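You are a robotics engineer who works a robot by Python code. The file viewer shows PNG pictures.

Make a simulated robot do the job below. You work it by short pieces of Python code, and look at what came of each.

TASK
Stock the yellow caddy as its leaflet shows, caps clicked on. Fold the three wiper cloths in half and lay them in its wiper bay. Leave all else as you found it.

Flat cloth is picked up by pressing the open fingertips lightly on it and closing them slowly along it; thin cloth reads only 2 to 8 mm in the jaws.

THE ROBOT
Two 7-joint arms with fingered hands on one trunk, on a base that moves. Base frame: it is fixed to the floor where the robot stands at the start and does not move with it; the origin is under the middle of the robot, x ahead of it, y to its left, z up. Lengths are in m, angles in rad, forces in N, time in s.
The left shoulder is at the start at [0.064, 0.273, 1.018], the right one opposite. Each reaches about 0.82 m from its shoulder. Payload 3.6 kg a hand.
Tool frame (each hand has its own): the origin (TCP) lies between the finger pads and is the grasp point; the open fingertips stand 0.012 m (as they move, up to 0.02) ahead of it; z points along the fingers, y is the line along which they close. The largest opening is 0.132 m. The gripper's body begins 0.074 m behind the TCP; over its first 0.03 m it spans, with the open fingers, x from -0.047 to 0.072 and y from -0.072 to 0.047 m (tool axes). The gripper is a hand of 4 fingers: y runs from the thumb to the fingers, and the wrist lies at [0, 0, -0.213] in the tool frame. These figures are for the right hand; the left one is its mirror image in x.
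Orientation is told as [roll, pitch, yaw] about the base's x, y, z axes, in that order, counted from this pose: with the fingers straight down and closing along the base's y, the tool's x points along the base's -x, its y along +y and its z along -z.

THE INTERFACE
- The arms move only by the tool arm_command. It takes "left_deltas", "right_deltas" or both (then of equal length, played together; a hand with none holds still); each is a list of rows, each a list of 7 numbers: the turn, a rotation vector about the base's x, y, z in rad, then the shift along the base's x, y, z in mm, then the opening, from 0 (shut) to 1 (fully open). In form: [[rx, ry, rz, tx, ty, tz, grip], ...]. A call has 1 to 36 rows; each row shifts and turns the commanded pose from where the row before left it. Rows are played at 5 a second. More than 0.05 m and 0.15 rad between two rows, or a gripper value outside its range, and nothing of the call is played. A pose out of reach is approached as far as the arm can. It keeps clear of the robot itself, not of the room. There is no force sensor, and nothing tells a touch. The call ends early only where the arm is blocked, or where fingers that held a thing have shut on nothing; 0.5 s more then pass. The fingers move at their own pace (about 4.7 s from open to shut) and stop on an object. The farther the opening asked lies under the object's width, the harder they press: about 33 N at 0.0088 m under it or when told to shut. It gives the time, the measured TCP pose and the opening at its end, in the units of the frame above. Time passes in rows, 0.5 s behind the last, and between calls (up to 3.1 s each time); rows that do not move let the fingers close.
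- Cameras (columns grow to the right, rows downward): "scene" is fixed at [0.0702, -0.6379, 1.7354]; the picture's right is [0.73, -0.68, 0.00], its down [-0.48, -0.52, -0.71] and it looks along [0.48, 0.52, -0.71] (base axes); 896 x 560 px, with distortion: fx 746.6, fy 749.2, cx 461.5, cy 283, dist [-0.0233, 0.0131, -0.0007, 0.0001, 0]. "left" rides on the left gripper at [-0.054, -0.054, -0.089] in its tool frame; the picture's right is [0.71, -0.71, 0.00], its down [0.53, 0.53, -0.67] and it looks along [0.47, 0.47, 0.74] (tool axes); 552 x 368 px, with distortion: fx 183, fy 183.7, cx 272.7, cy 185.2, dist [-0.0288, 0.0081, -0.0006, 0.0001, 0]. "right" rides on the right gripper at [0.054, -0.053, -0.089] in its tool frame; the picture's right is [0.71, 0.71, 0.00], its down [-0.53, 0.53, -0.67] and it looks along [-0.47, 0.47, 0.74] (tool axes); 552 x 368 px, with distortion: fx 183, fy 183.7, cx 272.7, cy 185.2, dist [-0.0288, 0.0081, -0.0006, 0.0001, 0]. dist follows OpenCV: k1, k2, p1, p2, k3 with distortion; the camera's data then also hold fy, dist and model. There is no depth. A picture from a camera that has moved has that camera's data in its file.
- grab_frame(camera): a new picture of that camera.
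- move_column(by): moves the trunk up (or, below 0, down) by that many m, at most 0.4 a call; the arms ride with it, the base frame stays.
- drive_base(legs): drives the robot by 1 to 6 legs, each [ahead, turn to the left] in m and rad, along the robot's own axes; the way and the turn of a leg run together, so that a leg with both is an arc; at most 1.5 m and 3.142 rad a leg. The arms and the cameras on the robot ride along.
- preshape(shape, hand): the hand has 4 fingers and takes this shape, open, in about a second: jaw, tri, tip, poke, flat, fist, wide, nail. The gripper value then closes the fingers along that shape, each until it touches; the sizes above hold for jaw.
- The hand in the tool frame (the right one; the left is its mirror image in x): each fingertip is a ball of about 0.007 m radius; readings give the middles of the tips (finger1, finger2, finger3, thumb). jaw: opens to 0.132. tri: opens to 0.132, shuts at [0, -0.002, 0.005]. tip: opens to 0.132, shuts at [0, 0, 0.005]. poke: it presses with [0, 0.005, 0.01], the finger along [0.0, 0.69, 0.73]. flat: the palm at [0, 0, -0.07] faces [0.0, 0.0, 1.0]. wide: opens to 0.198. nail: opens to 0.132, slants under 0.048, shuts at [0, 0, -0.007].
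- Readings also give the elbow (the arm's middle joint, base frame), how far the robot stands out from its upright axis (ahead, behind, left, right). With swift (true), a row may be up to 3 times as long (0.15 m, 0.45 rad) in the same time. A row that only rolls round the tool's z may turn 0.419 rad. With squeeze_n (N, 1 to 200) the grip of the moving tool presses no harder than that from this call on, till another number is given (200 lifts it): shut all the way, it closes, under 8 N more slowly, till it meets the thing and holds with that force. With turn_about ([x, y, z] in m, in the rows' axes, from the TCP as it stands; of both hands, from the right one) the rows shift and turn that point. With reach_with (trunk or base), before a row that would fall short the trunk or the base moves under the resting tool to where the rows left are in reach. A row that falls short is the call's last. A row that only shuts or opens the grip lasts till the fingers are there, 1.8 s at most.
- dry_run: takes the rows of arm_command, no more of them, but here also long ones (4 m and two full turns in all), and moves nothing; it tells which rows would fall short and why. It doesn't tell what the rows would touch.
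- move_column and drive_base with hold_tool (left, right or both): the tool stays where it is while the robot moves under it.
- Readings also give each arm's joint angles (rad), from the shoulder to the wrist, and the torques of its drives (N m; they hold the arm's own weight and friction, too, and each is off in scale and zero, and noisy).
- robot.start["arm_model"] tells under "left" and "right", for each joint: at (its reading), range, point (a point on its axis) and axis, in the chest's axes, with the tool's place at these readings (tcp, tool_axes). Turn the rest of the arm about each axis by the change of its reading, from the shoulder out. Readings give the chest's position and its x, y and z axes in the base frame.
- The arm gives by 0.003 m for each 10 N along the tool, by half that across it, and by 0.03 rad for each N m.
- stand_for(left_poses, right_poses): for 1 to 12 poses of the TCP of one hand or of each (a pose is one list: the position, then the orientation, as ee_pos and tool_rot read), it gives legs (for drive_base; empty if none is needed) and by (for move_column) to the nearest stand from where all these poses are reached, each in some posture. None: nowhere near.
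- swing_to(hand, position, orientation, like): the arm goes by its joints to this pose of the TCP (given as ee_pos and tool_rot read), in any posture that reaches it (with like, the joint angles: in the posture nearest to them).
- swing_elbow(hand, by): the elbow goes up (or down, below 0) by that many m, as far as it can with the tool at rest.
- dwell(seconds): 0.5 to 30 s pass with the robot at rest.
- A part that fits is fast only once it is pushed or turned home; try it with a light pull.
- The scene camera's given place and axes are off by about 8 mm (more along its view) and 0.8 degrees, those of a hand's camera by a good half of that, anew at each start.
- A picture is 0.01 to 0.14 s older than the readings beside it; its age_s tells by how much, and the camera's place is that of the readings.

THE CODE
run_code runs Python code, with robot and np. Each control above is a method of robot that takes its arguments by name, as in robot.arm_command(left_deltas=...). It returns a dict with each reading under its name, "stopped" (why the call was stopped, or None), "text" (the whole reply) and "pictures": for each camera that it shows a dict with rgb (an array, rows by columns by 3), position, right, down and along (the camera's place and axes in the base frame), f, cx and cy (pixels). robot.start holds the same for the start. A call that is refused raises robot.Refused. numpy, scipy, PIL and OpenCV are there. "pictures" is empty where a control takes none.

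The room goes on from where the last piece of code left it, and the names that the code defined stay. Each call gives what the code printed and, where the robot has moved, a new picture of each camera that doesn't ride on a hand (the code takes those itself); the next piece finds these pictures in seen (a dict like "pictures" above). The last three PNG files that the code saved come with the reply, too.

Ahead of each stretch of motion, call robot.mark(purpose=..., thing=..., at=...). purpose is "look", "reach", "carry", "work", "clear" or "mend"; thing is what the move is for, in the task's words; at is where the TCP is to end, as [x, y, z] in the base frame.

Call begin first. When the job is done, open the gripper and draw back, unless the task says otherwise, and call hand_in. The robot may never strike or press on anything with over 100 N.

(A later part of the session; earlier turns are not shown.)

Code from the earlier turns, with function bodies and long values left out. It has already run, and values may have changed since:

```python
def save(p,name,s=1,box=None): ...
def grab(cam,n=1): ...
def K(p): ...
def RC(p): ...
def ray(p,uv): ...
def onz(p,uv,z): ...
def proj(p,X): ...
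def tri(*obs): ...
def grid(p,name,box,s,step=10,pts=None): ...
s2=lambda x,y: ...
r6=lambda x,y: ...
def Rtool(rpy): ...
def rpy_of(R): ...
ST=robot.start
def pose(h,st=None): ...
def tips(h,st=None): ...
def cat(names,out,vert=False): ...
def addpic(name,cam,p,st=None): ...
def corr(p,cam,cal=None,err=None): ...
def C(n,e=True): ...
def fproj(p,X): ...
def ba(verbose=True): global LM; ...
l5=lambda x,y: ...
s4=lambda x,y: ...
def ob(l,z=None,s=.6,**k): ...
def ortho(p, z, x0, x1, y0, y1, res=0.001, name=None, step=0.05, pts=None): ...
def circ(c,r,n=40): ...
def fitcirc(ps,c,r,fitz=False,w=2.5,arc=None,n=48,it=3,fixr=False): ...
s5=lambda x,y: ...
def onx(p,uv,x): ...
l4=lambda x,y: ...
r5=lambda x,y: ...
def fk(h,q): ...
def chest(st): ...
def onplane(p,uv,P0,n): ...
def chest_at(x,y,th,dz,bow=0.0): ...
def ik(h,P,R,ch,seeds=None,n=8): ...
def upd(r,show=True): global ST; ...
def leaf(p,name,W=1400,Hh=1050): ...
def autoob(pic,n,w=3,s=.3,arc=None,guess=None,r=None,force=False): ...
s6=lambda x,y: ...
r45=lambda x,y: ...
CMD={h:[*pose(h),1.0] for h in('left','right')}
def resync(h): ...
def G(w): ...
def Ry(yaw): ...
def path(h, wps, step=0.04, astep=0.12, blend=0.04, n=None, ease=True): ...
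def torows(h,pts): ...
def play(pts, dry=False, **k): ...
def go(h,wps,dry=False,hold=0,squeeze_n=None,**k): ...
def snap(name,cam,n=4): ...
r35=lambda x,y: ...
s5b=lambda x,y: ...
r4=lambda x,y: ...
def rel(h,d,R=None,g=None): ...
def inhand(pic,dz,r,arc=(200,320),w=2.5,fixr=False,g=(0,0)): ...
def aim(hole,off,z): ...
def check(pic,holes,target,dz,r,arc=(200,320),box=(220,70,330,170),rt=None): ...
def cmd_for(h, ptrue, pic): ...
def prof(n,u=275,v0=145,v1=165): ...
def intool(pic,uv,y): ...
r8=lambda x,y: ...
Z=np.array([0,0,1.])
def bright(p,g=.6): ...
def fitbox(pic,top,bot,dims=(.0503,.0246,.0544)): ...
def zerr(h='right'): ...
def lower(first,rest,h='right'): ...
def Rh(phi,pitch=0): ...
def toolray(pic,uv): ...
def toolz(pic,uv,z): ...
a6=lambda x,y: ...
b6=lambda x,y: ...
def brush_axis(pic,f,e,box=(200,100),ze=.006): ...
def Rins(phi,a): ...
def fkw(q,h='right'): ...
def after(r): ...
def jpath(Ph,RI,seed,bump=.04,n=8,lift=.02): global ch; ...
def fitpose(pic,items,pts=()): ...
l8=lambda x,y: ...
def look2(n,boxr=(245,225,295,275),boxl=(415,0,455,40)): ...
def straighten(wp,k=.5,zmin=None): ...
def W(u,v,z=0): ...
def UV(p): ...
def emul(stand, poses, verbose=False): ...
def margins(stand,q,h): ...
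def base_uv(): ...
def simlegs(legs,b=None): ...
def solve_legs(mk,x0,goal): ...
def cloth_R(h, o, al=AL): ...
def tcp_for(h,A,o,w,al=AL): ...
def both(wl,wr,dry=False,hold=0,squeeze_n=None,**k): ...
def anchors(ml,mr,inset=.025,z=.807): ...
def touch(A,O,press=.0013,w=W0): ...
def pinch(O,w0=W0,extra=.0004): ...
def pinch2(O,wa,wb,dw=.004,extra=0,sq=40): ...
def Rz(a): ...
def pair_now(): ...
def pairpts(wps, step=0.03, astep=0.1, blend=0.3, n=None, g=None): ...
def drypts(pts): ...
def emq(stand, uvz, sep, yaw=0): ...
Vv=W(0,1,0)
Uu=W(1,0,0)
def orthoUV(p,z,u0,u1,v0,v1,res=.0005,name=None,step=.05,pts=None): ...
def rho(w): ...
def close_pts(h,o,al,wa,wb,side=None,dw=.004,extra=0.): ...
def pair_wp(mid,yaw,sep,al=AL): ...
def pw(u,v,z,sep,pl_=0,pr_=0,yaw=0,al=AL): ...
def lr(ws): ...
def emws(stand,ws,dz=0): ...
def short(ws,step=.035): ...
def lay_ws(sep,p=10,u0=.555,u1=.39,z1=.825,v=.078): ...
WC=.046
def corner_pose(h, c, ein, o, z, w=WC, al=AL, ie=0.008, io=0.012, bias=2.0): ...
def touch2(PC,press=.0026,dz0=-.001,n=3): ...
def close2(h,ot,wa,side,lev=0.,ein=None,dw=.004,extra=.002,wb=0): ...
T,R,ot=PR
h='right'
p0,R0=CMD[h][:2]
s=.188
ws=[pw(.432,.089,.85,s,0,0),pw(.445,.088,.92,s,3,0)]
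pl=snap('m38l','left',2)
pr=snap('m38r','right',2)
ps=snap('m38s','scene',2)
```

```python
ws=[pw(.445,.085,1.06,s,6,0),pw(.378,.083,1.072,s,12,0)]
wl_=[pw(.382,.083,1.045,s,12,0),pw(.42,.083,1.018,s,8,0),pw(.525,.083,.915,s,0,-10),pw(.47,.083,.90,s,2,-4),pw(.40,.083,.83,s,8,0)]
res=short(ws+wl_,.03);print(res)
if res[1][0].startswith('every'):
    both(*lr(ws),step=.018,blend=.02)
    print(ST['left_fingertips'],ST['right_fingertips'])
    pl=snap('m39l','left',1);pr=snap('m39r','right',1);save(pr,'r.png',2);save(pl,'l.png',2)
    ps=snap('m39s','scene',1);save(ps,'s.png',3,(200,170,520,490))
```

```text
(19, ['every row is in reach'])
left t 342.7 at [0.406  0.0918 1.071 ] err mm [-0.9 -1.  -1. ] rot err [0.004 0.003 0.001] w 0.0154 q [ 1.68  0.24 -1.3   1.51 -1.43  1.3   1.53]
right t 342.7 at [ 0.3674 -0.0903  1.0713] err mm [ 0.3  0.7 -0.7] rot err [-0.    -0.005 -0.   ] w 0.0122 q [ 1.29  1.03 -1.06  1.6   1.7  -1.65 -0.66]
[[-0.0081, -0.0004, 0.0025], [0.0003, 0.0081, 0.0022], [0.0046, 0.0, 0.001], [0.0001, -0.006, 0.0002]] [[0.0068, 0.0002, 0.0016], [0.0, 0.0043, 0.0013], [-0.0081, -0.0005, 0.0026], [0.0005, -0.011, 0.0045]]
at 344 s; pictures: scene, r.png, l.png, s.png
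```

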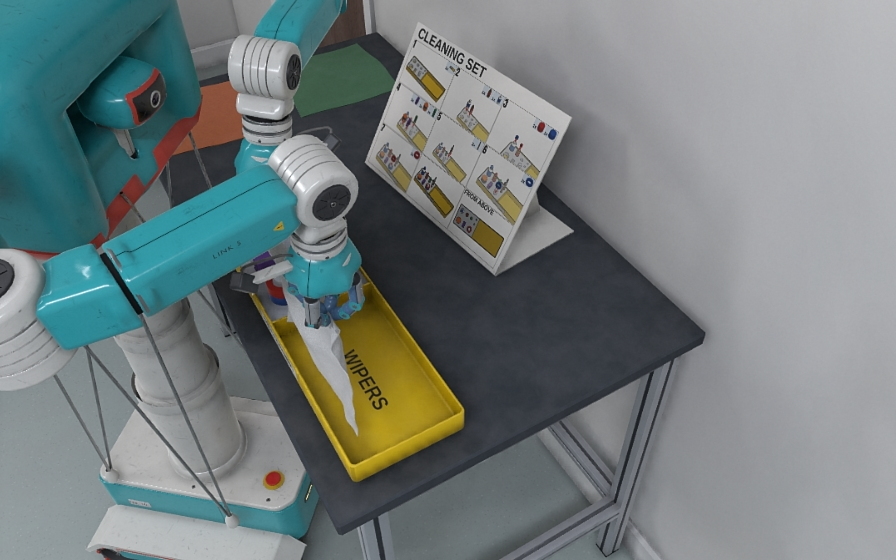

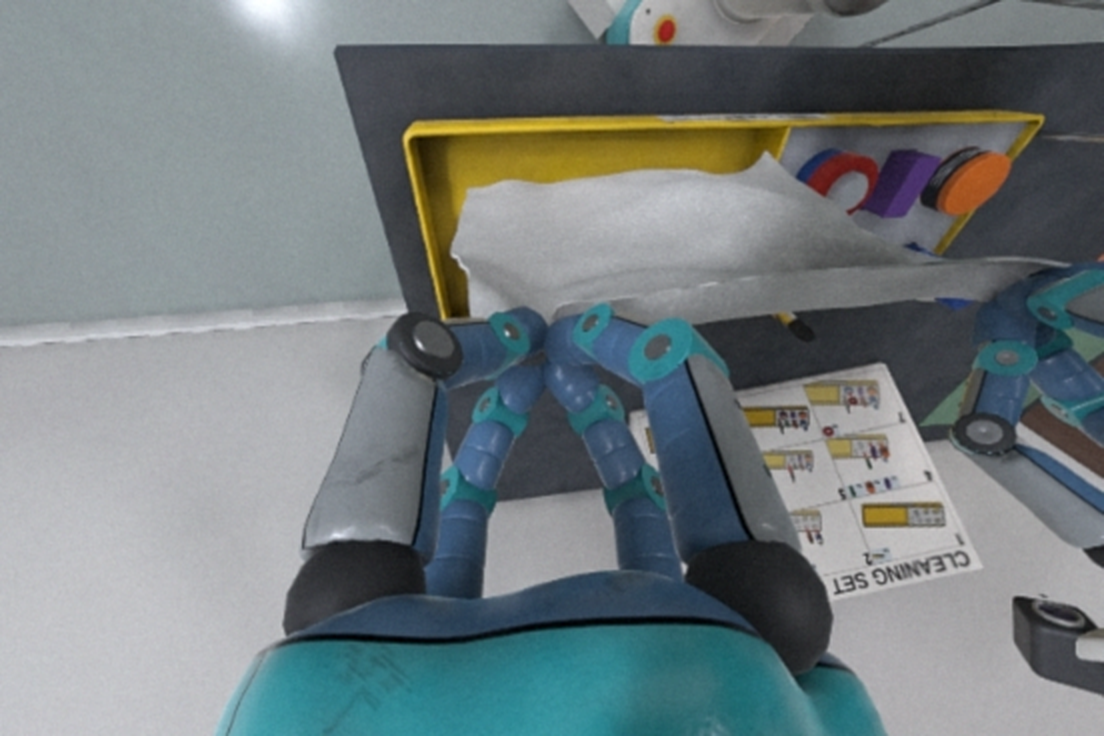

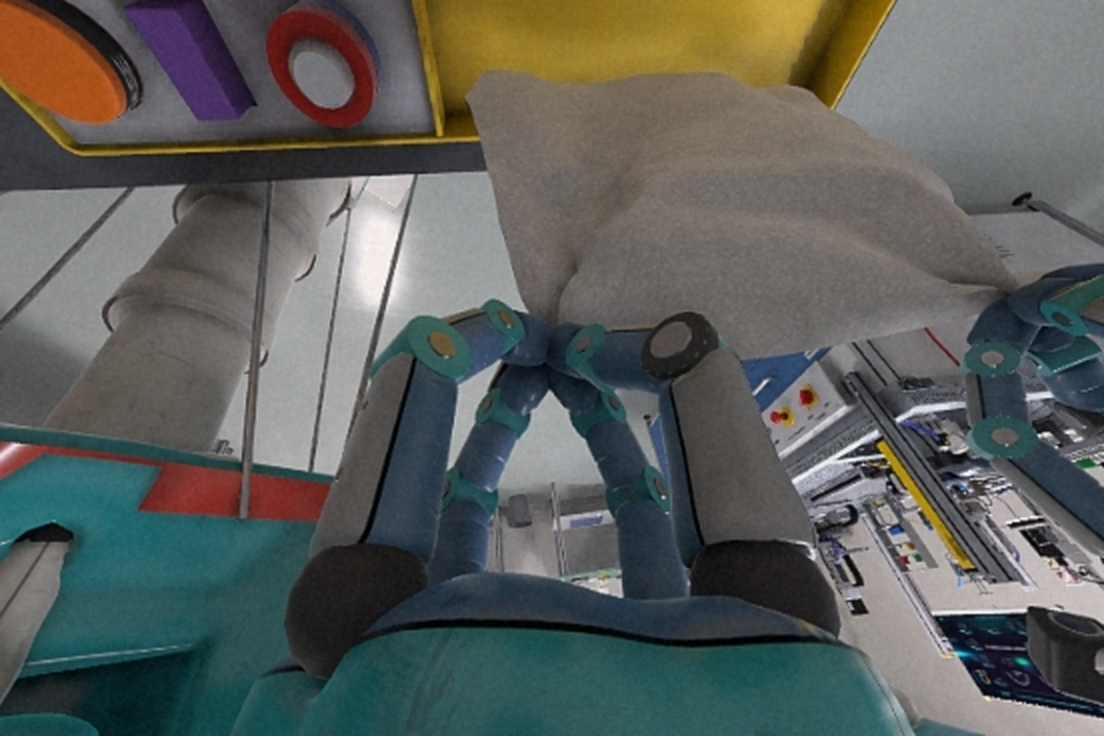

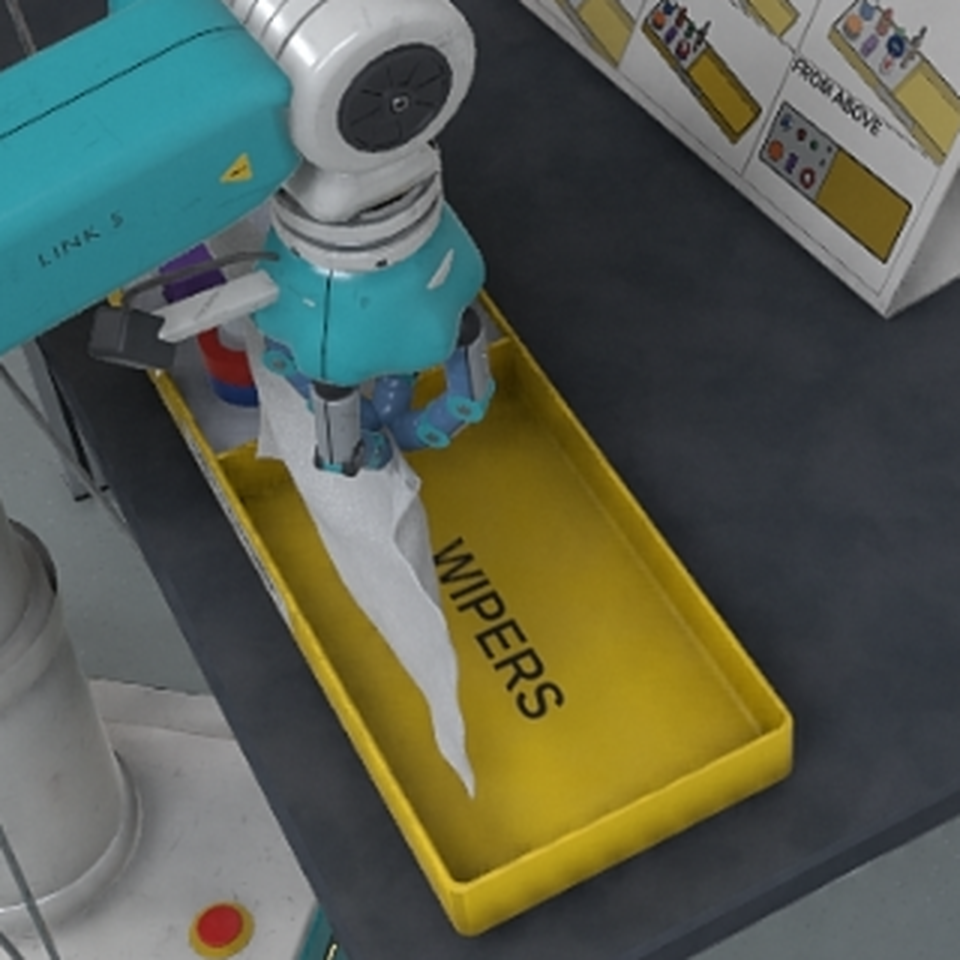

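```python
pl=snap('m40l','left',1);pr=snap('m40r','right',1);ps=snap('m40s','scene',1)
save(pr,'r.png',5,(200,50,420,170));save(ps,'s.png',6,(260,300,400,450));save(pl,'l.png',5,(210,10,430,110))
```

```text
at 345 s; pictures: r.png, s.png, l.png
```

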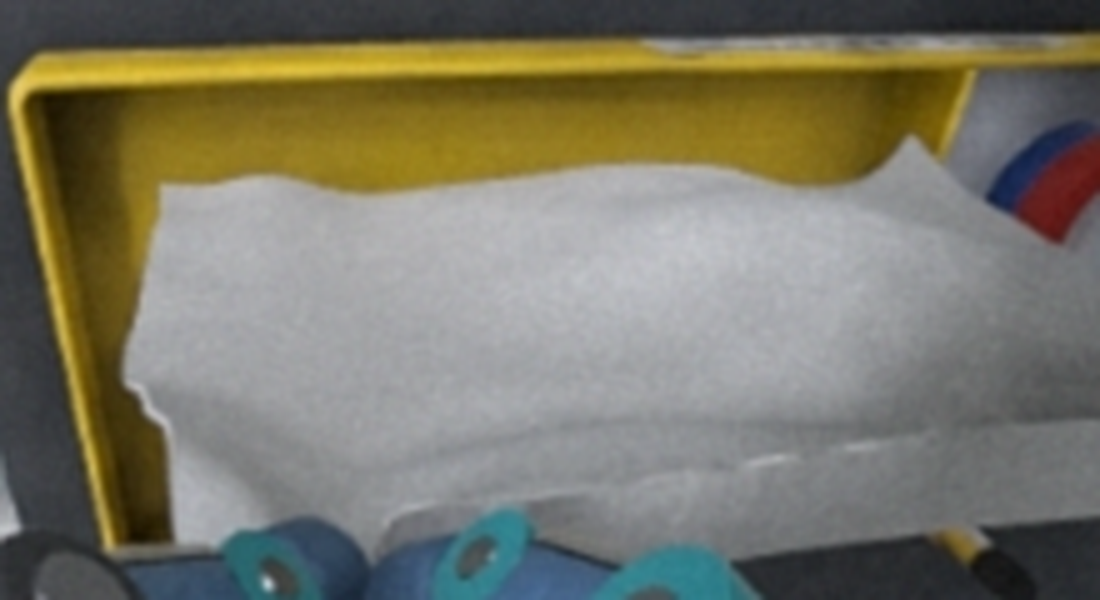

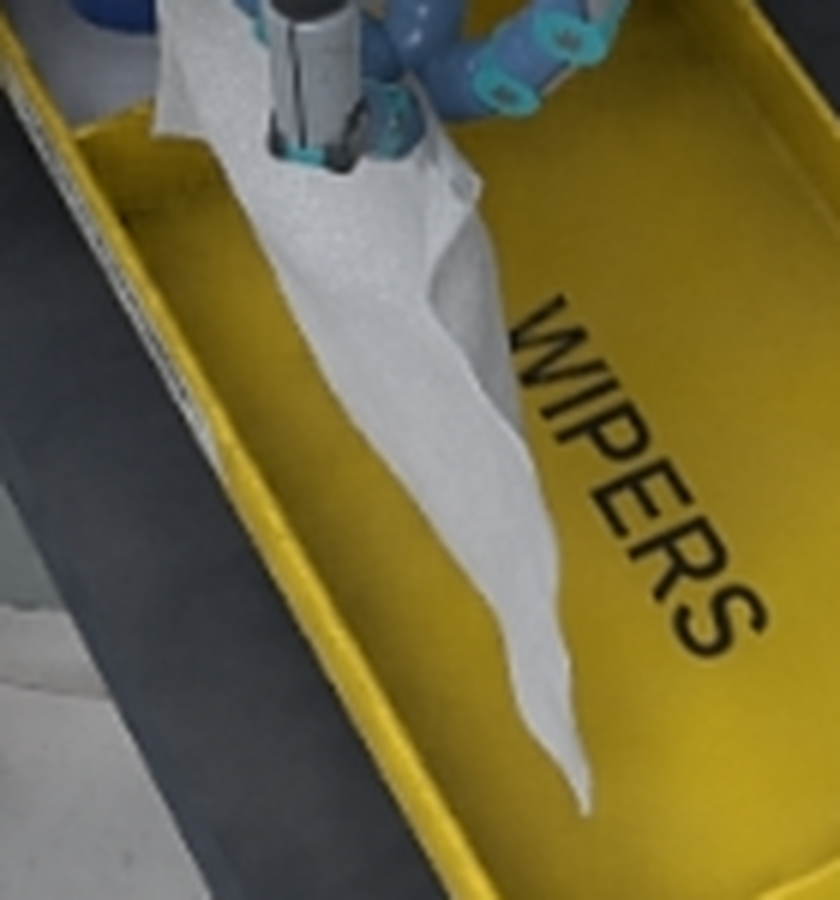

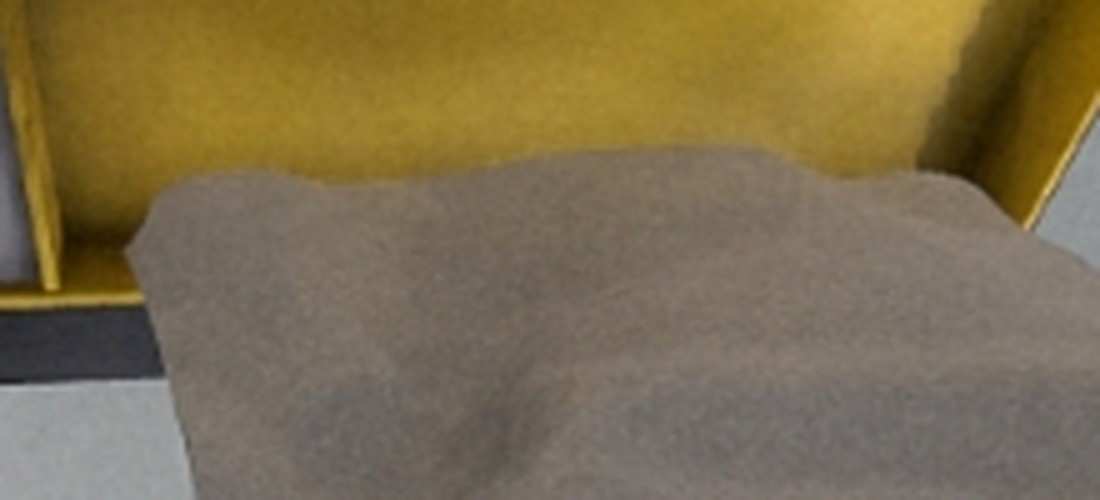

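```python
X,e=tri((pr,(200+161/5,50+184/5)),(ps,(260+585/6,300+818/6)));print(UV(X),e)
X,e=tri((pr,(200+912/5,50+133/5)),(ps,(260+153/6,300+137/6)),(pl,(210+125/5,10+252/5)));print(UV(X),e)
```

```text
[ 0.3771 -0.042   0.8519] [0.0001, 0.0001]
[0.369  0.1995 0.8559] [0.0025, 0.002, 0.0006]
at 345 s; pictures: none, as the robot has not moved
```

```python
ws=[pw(.378,.082,1.03,s,12,0),pw(.405,.082,1.013,s,10,-1),pw(.46,.082,.965,s,4,-6),pw(.518,.082,.905,s,0,-12)]
robot.mark(purpose='work',thing='white wiper cloth',at=ws[-1][1][0].tolist())
both(*lr(ws),step=.014,blend=.012)
pl=snap('m41l','left',2);pr=snap('m41r','right',2);ps=snap('m41s','scene',2)
save(pr,'l.png',2)
for p,n in((pr,'r'),(ps,'s')): orthoUV(p,.809,.33,.56,-.10,.26,.0004,n+'.png')
```

```text
left t 349.3 at [0.5431 0.0611 0.9041] err mm [-0.4 -1.  -0.9] rot err [-0.  0.  0.] w 0.0154 q [ 1.45  0.27 -1.57  1.31 -1.69  1.12  1.28]
right t 349.3 at [ 0.5038 -0.1211  0.9039] err mm [ 0.1  0.5 -1.1] rot err [-0.002  0.007  0.001] w 0.0122 q [ 1.17  0.56 -1.14  0.99  1.47 -1.24 -0.93]
at 349 s; pictures: scene, l.png, r.png, s.png
```

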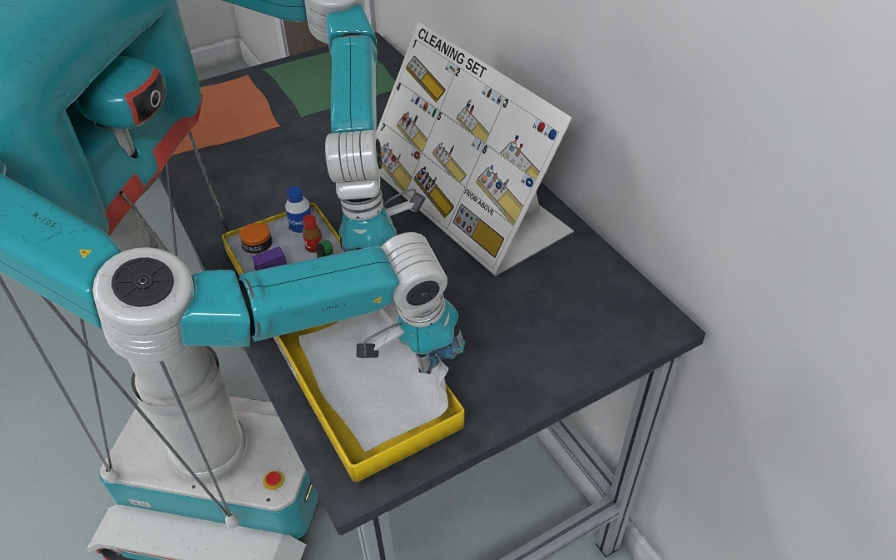

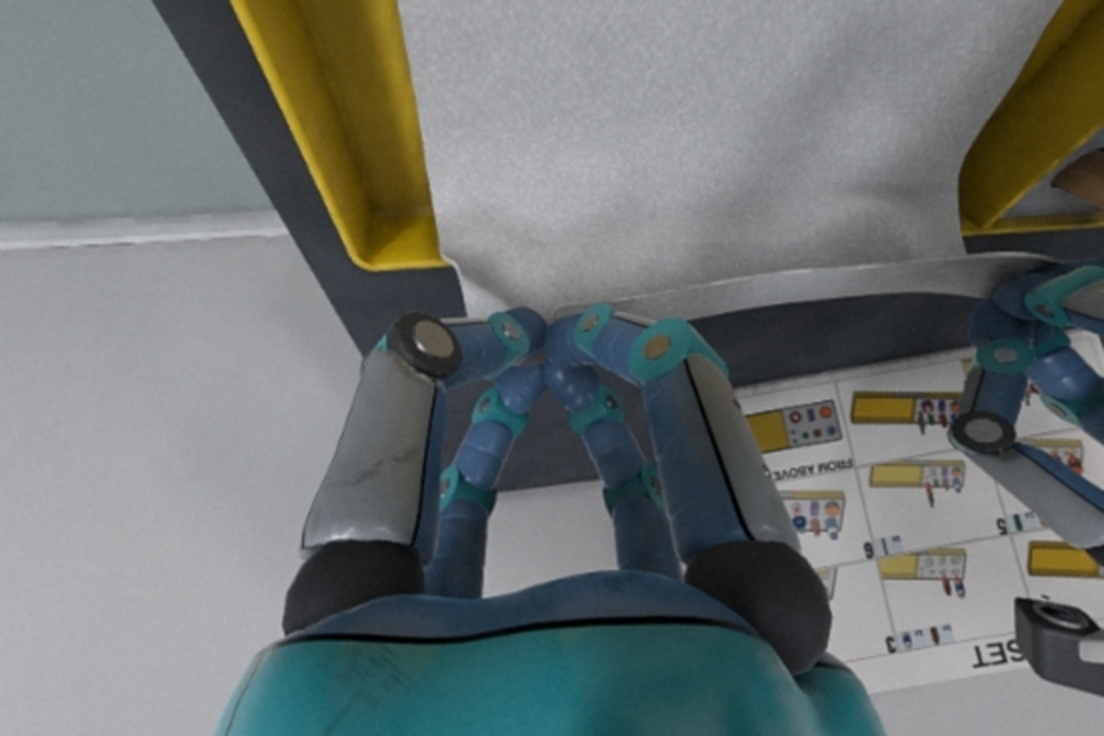

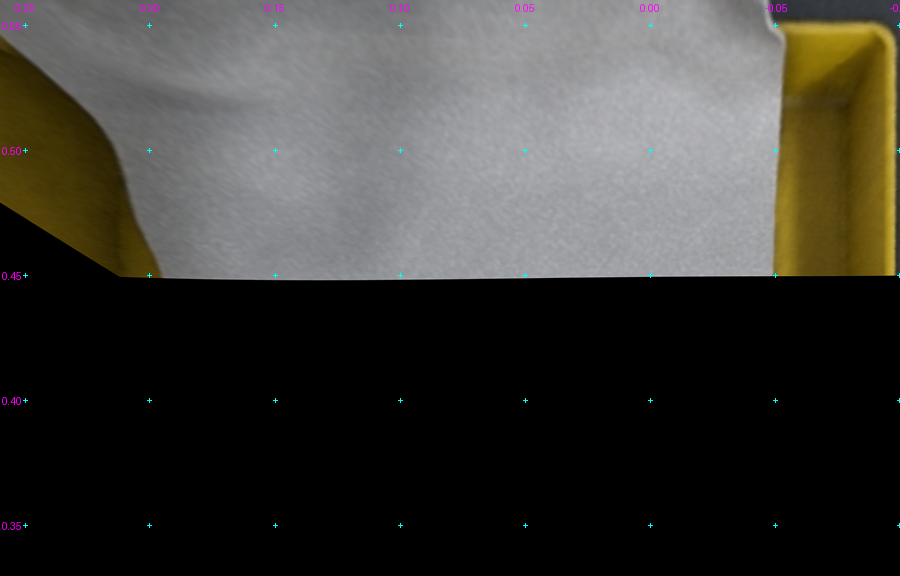

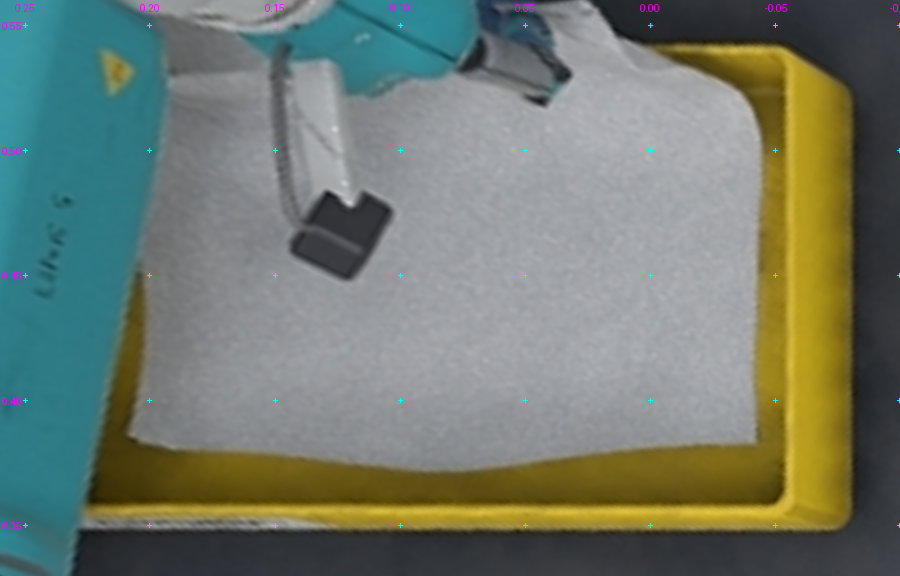

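```python
s=.19
ws=[pw(.48,.082,.902,s,2,-8),pw(.44,.082,.878,s,5,-4),pw(.41,.082,.848,s,7,0),pw(.402,.082,.828,s,8,0)]
res=short(ws,.015);print(res)
robot.mark(purpose='work',thing='white wiper cloth',at=ws[-1][1][0].tolist())
both(*lr(ws),step=.014,blend=.012)
pl=snap('m42l','left',2);pr=snap('m42r','right',2);ps=snap('m42s','scene',2)
save(pr,'r.png',2);save(pl,'l.png',2);orthoUV(ps,.809,.33,.56,-.10,.26,.0004,'s.png')
```

```text
(11, ['every row is in reach'])
left t 352.2 at [0.4297 0.0871 0.8272] err mm [-0.7 -0.6 -0.8] rot err [ 0.004 -0.     0.003] w 0.015 q [ 1.31  0.05 -1.62  1.21 -1.75  1.01  1.4 ]
right t 352.2 at [ 0.3905 -0.0974  0.8276] err mm [ 0.4  0.6 -0.4] rot err [-0.005  0.003 -0.001] w 0.0122 q [ 1.01  0.72 -1.24  1.23  1.43 -1.27 -0.84]
at 352 s; pictures: scene, r.png, l.png, s.png
```

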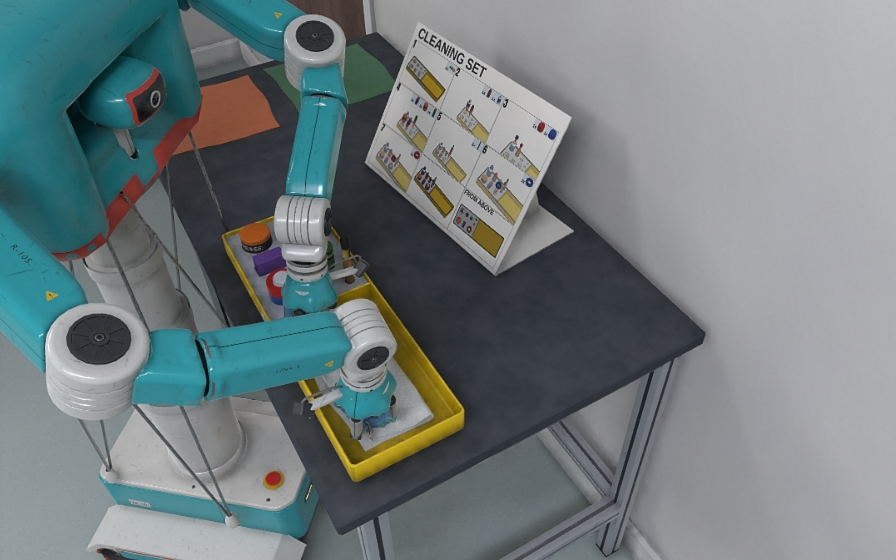

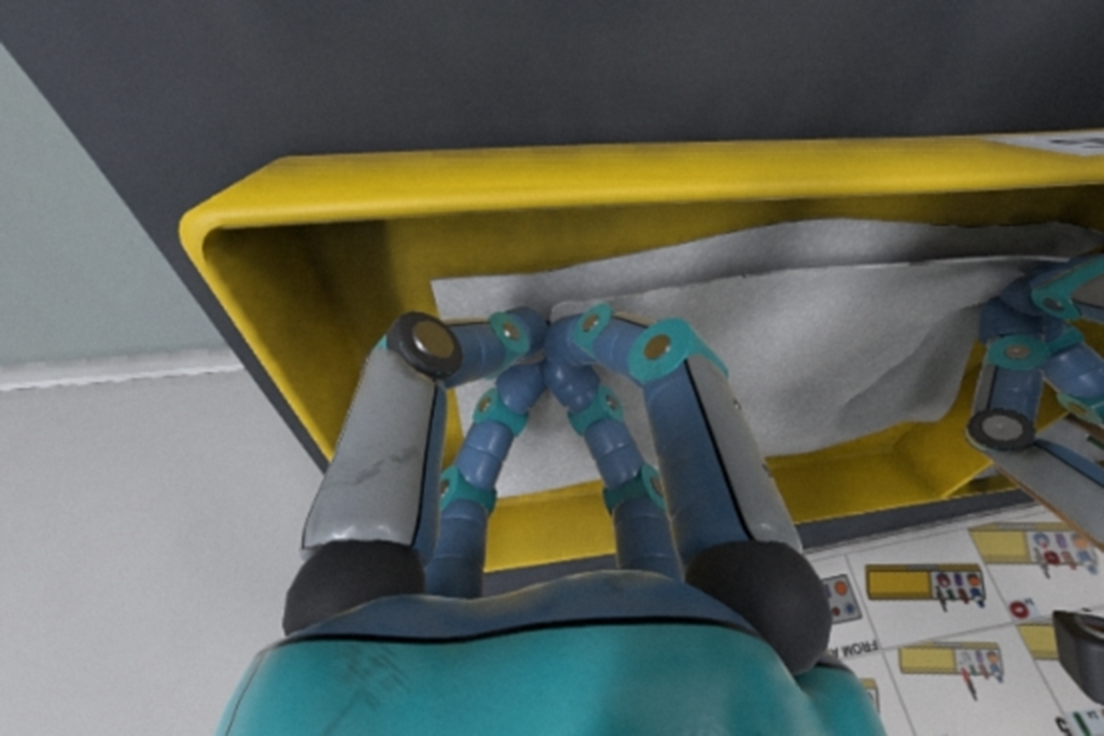

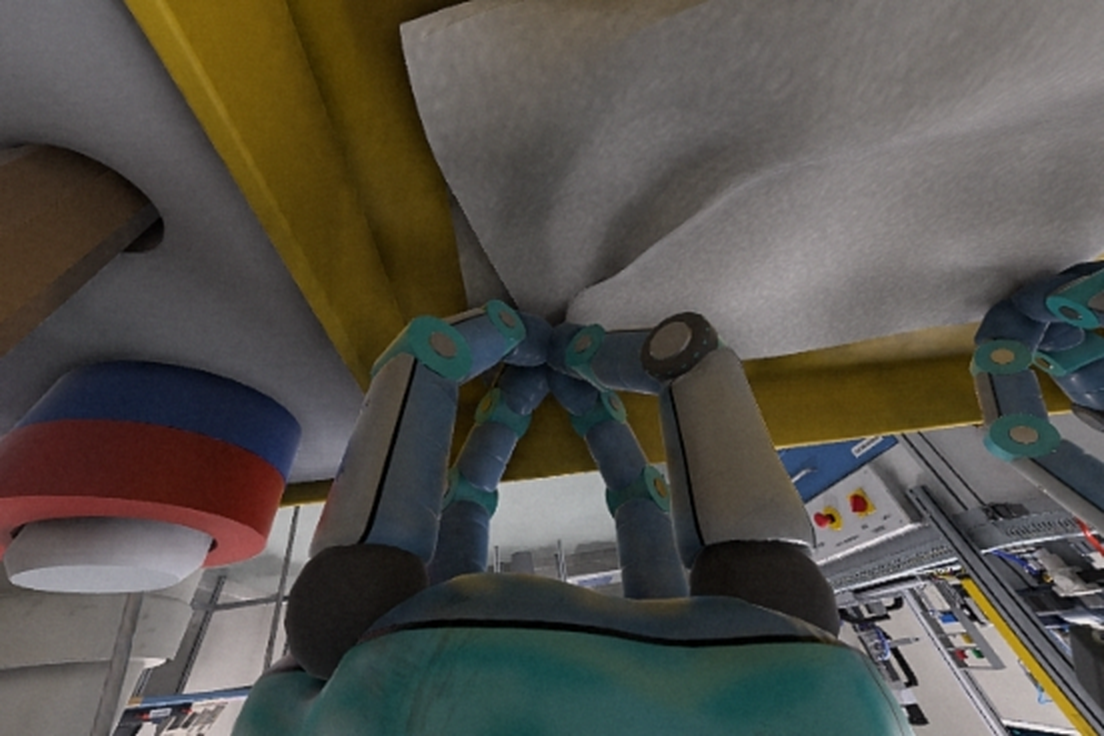

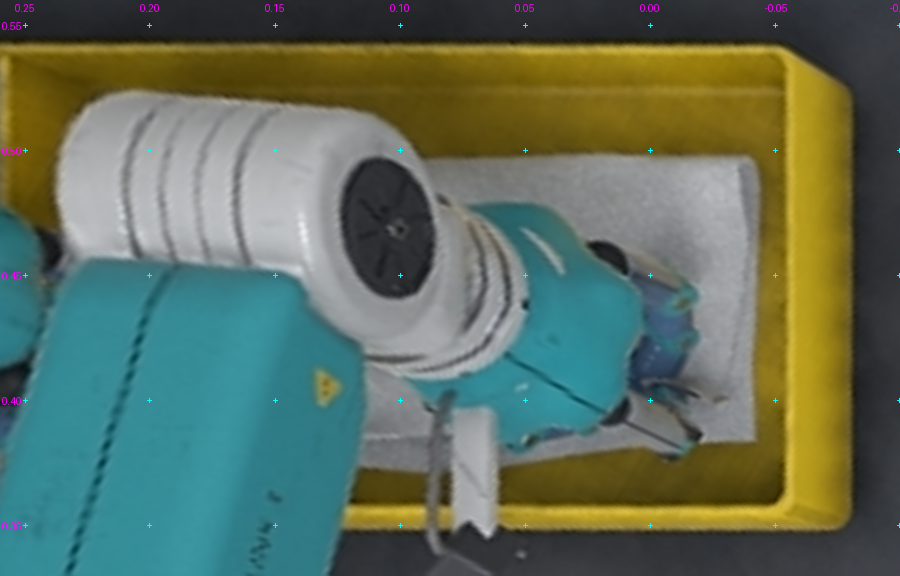

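```python
print(UV(onz(pl,(200,12),.815)),UV(onz(pl,(200,12),.825)))
orthoUV(pl,.812,.33,.56,-.10,.26,.0004,'l.png');orthoUV(pr,.812,.33,.56,-.10,.26,.0004,'r.png')
```

```text
[0.4786 0.2029 0.815 ] [0.4797 0.2014 0.825 ]
at 352 s; pictures: l.png, r.png
```

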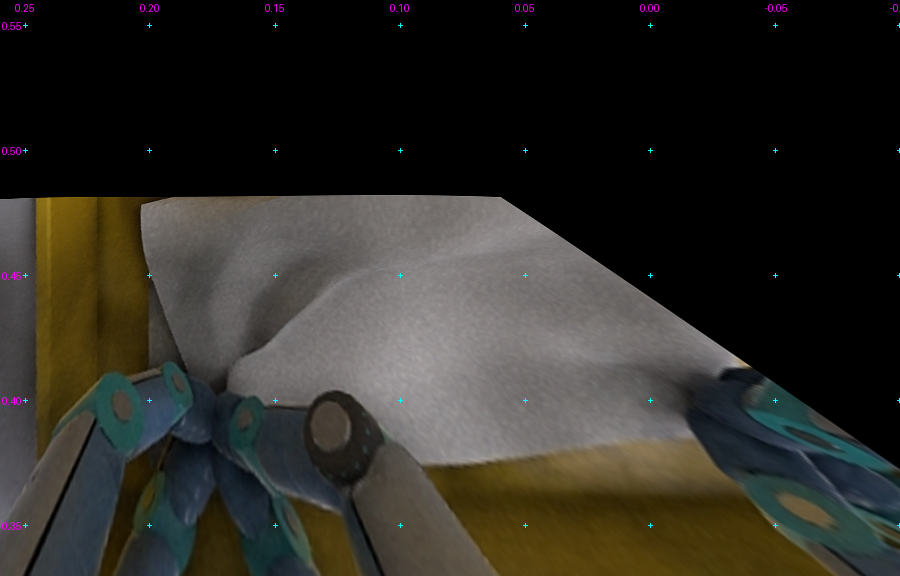

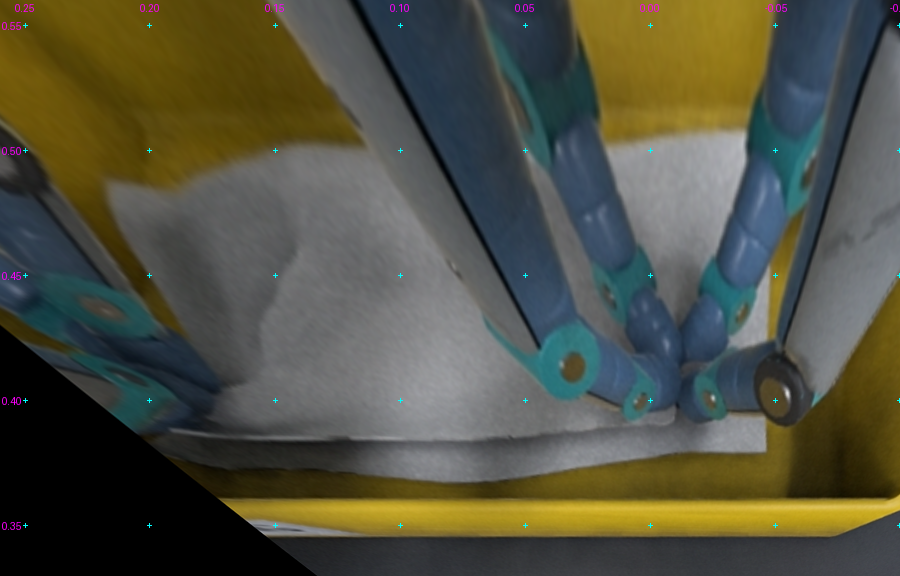

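```python
robot.mark(purpose='clear',thing='white wiper cloth',at=W(.45,-.01,.98).tolist())
def release(lean=(8,0),u=.402,v=.082,s=.19,z=.828,up=(.46,.085,.985),wend=.046):
    pts={h:[(CMD[h][0]+np.array([0,0,dz]),CMD[h][1],G(w)) for dz,w in[(0,.012),(0,.02),(.001,.027),(.002,.033),(.004,.036),(.008,.038)]] for h in('left','right')}
    old={h:list(CMD[h]) for h in pts}
    for h in pts: CMD[h]=list(pts[h][-1])
    l1,r1=pw(u,v,z+.05,s,*lean);l2,r2=pw(*up,s,0,0)
    wl=[(*l1,G(.04)),(*l2,G(wend))];wr=[(*r1,G(.04)),(*r2,G(wend))]
    n=max(len(path('left',wl,step=.03)),len(path('right',wr,step=.03)))
    pts['left']+=path('left',wl,n=n);pts['right']+=path('right',wr,n=n)
    for h in pts: CMD[h]=old[h]
    play(pts)
release()
pl=snap('m43l','left',4);pr=snap('m43r','right',4);ps=snap('m43s','scene',4)
for p,n in((pl,'l'),(pr,'r'),(ps,'s')): orthoUV(p,.811,.33,.56,-.10,.26,.0004,n+'.png')
```

```text
left t 355.7 at [0.4868 0.0771 0.9849] err mm [-0.9 -1.2 -0.1] rot err [ 0.003 -0.003  0.002] w 0.0454 q [ 1.59  0.27 -1.48  1.48 -1.64  1.26  1.47]
right t 355.7 at [ 0.4472 -0.1072  0.9847] err mm [-0.2  0.2 -0.3] rot err [-0.001  0.001 -0.002] w 0.0445 q [ 1.28  0.71 -1.15  1.22  1.57 -1.54 -0.78]
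at 356 s; pictures: scene, l.png, r.png, s.png
```

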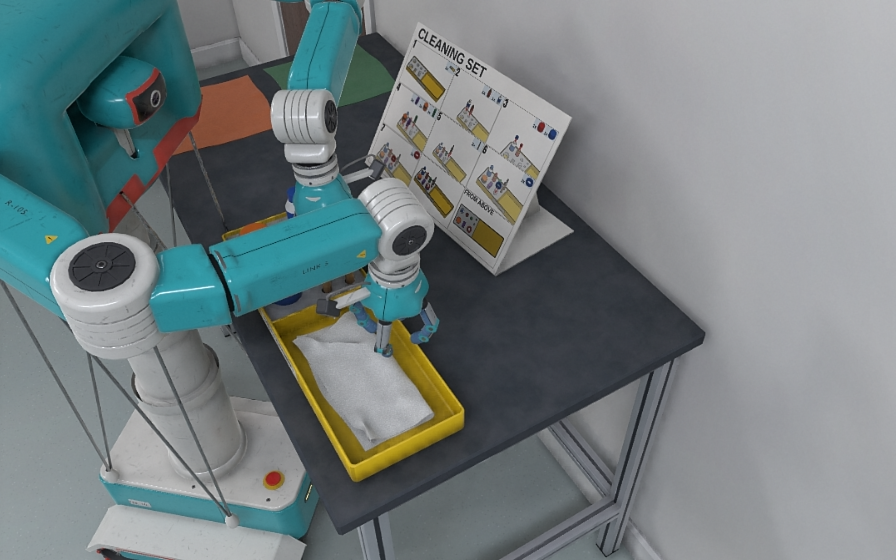

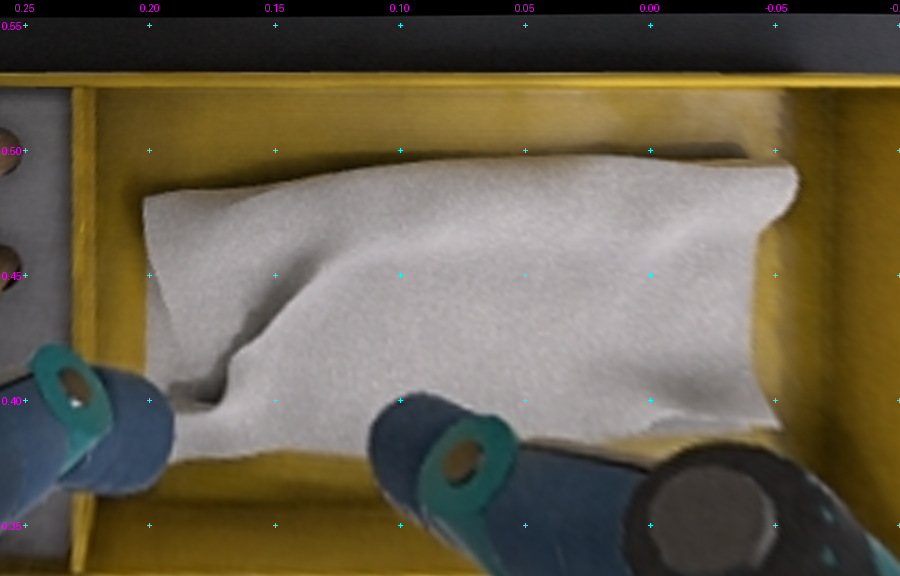

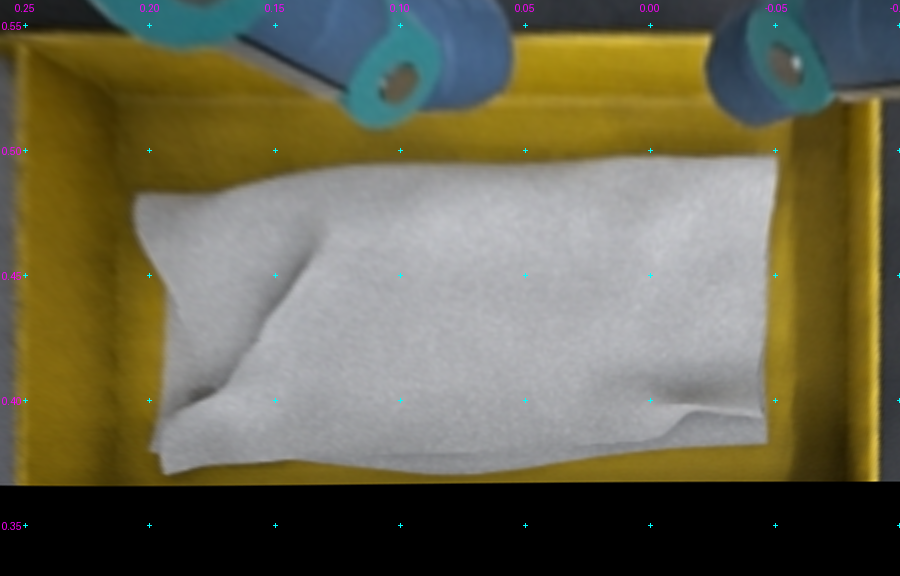

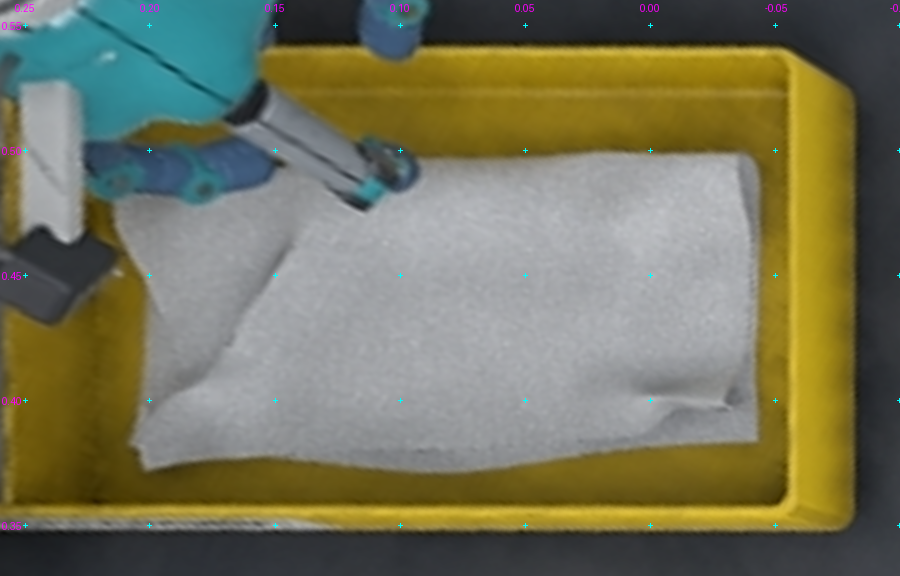

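```python
def drive_model(legs,b=None):
    u,v,h=base_uv() if b is None else b;h=np.radians(h)
    for d,a in legs:
        c=np.sinc(a/2/np.pi);f=(d+.017*abs(a))*c;l=-.043*a*c;m=h+a/2
        u+=f*np.cos(m)-l*np.sin(m);v+=f*np.sin(m)+l*np.cos(m);h+=a
    return np.array([u,v,np.degrees(h)])
ALC=np.radians(10)
def corners_pc(cl,cr,z,w=WC,ie=-.007,io=.0245):
    o=(cl-cr)*[1,1,0];o/=np.linalg.norm(o);ein=np.cross(o,Z)
    return {'left':corner_pose('left',cl,ein,o,z,w,ALC,ie,io,.3),'right':corner_pose('right',cr,ein,-o,z,w,ALC,ie,io,.3)},o,ein
ocl,ocr=W(.331,.827,0),W(.585,.809,0)
PCo,o,ein=corners_pc(ocl,ocr,.807);print(UV(ein),UV(PCo['left'][0]),UV(PCo['right'][0]))
up=lambda dz,d=np.zeros(3):tuple((PCo[h][0]+[0,0,dz]+d,PCo[h][1]) for h in('left','right'))
for legs in([[-.05,.3],[0,1.29]],[[-.055,.3],[0,1.38]],[[-.055,.3],[0,1.2]]):
    st=drive_model(legs);print(st,short(emws(st,[up(.17,-ein*.03),up(-.006),up(.1,ein*.02),up(.36,-ein*.03)]),.05))
```

```text
[ 0.0707  0.9975 -0.    ] [0.3764 0.838  0.8156] [0.5416 0.8263 0.8156]
[ 0.175   0.4677 49.8933] (14, ['every row is in reach'])
[ 0.1748  0.4692 55.0499] (14, ['every row is in reach'])
[ 0.167   0.4719 44.7367] (15, ['every row is in reach'])
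at 356 s; pictures: scene
```

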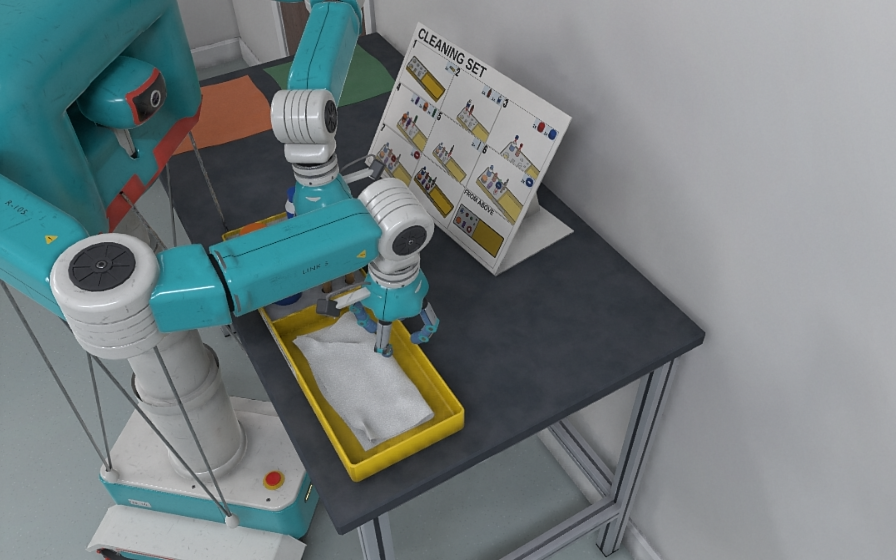

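```python
legs=[[-.05,.3],[0,1.29]];st=drive_model(legs)
ws=emws(st,[up(.18,-ein*.035)]);print(UV(ws[0][0][0]),UV(ws[0][1][0]))
robot.mark(purpose='reach',thing='orange wiper cloth',at=PCo['right'][0].tolist())
both(*lr(ws))
r=robot.drive_base(legs=legs);after(r);print(base_uv(),UV(CMD['left'][0]),UV(CMD['right'][0]),ST['right_elbow'])
pl=snap('o1l','left',4);pr=snap('o1r','right',4);ps=snap('o1s','scene',4)
for p,n in((pl,'l'),(pr,'r')): orthoUV(p,.801,.28,.66,.74,1.12,.0005,n+'.png')
orthoUV(ps,.811,.33,.56,-.10,.26,.0004,'s.png')
```

```text
[0.5197 0.2949 0.9956] [0.5048 0.13   0.9956]
left t 357.8 at [0.5694 0.1771 0.9959] err mm [-1.  -0.8  0.3] rot err [ 0.002  0.    -0.001] w 0.0454 q [ 1.55  0.71 -1.52  1.99 -1.7   1.18  1.46]
right t 357.8 at [0.5213 0.0195 0.9952] err mm [ 0.4 -0.4 -0.4] rot err [-0.001  0.001  0.001] w 0.0445 q [ 1.33  0.53 -1.17  1.39  1.56 -1.51 -0.34]
stopped None [0.2993, 0.428, 0.662] [0.3054, 0.4349, 1.2391]
left [0.5689, 0.7222, 0.9944] [-0.124, 0.122, 2.068] [1.545, 0.714, -1.52, 1.995, -1.703, 1.182, 1.461]
right [0.727, 0.6781, 0.9943] [0.122, 0.12, 0.513] [1.333, 0.527, -1.168, 1.381, 1.553, -1.511, -0.332]
[ 0.2017  0.4818 50.1798] [0.4027 0.8265 0.9944] [0.5666 0.8169 0.9943] [0.7809, 0.377, 1.2059]
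at 363 s; pictures: scene, l.png, r.png, s.png
```

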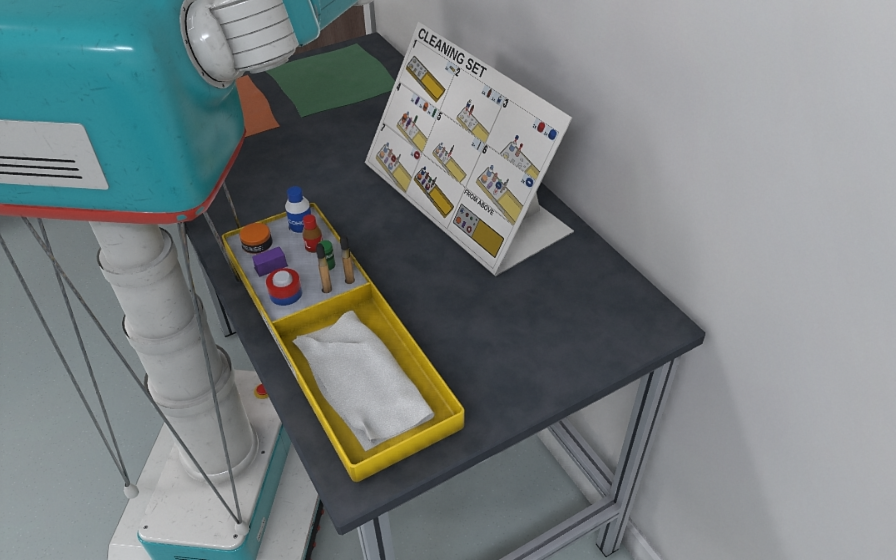

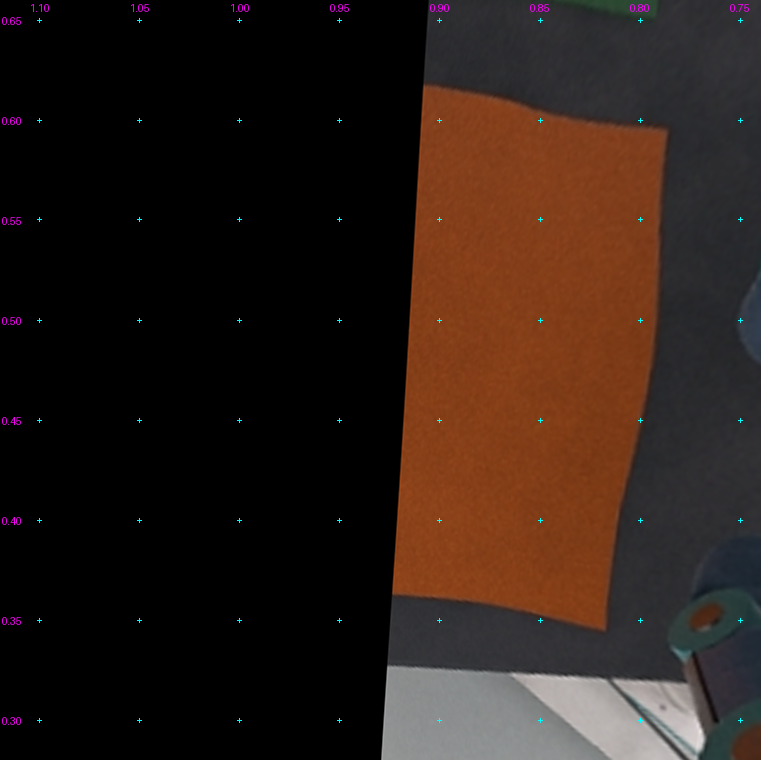

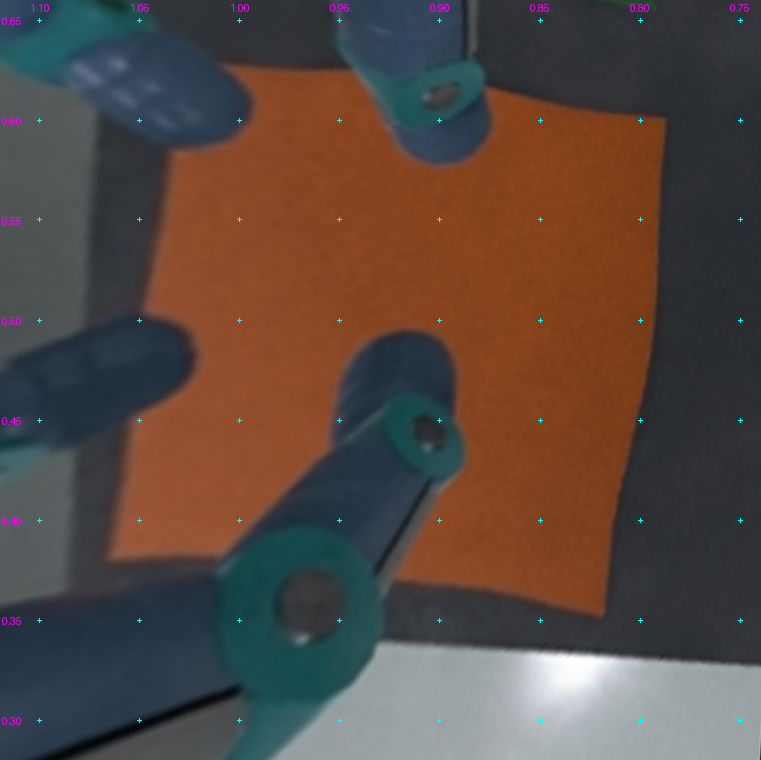

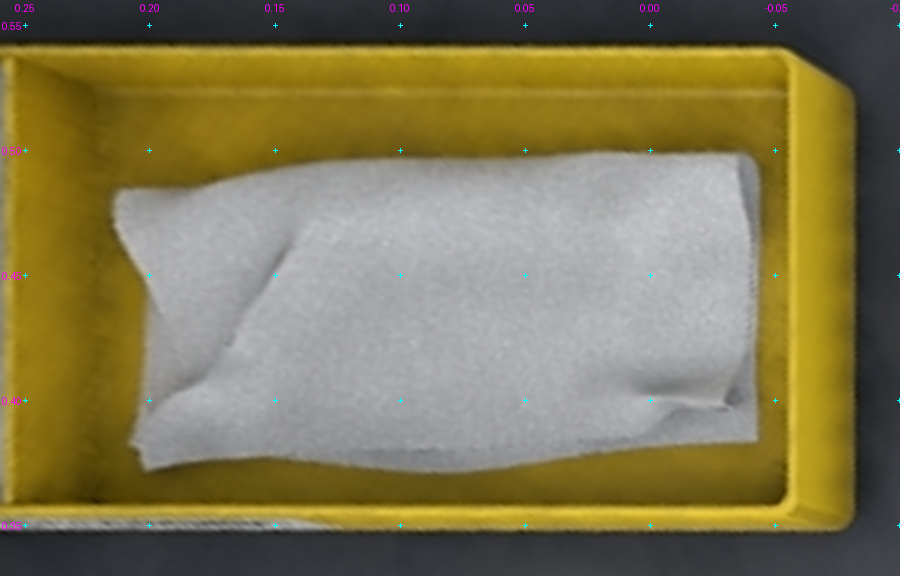

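```python
save(pl,'l.png',2);save(ps,'s.png',4,(100,120,340,400));save(pr,'r.png',2)
```

```text
at 363 s; pictures: l.png, s.png, r.png
```

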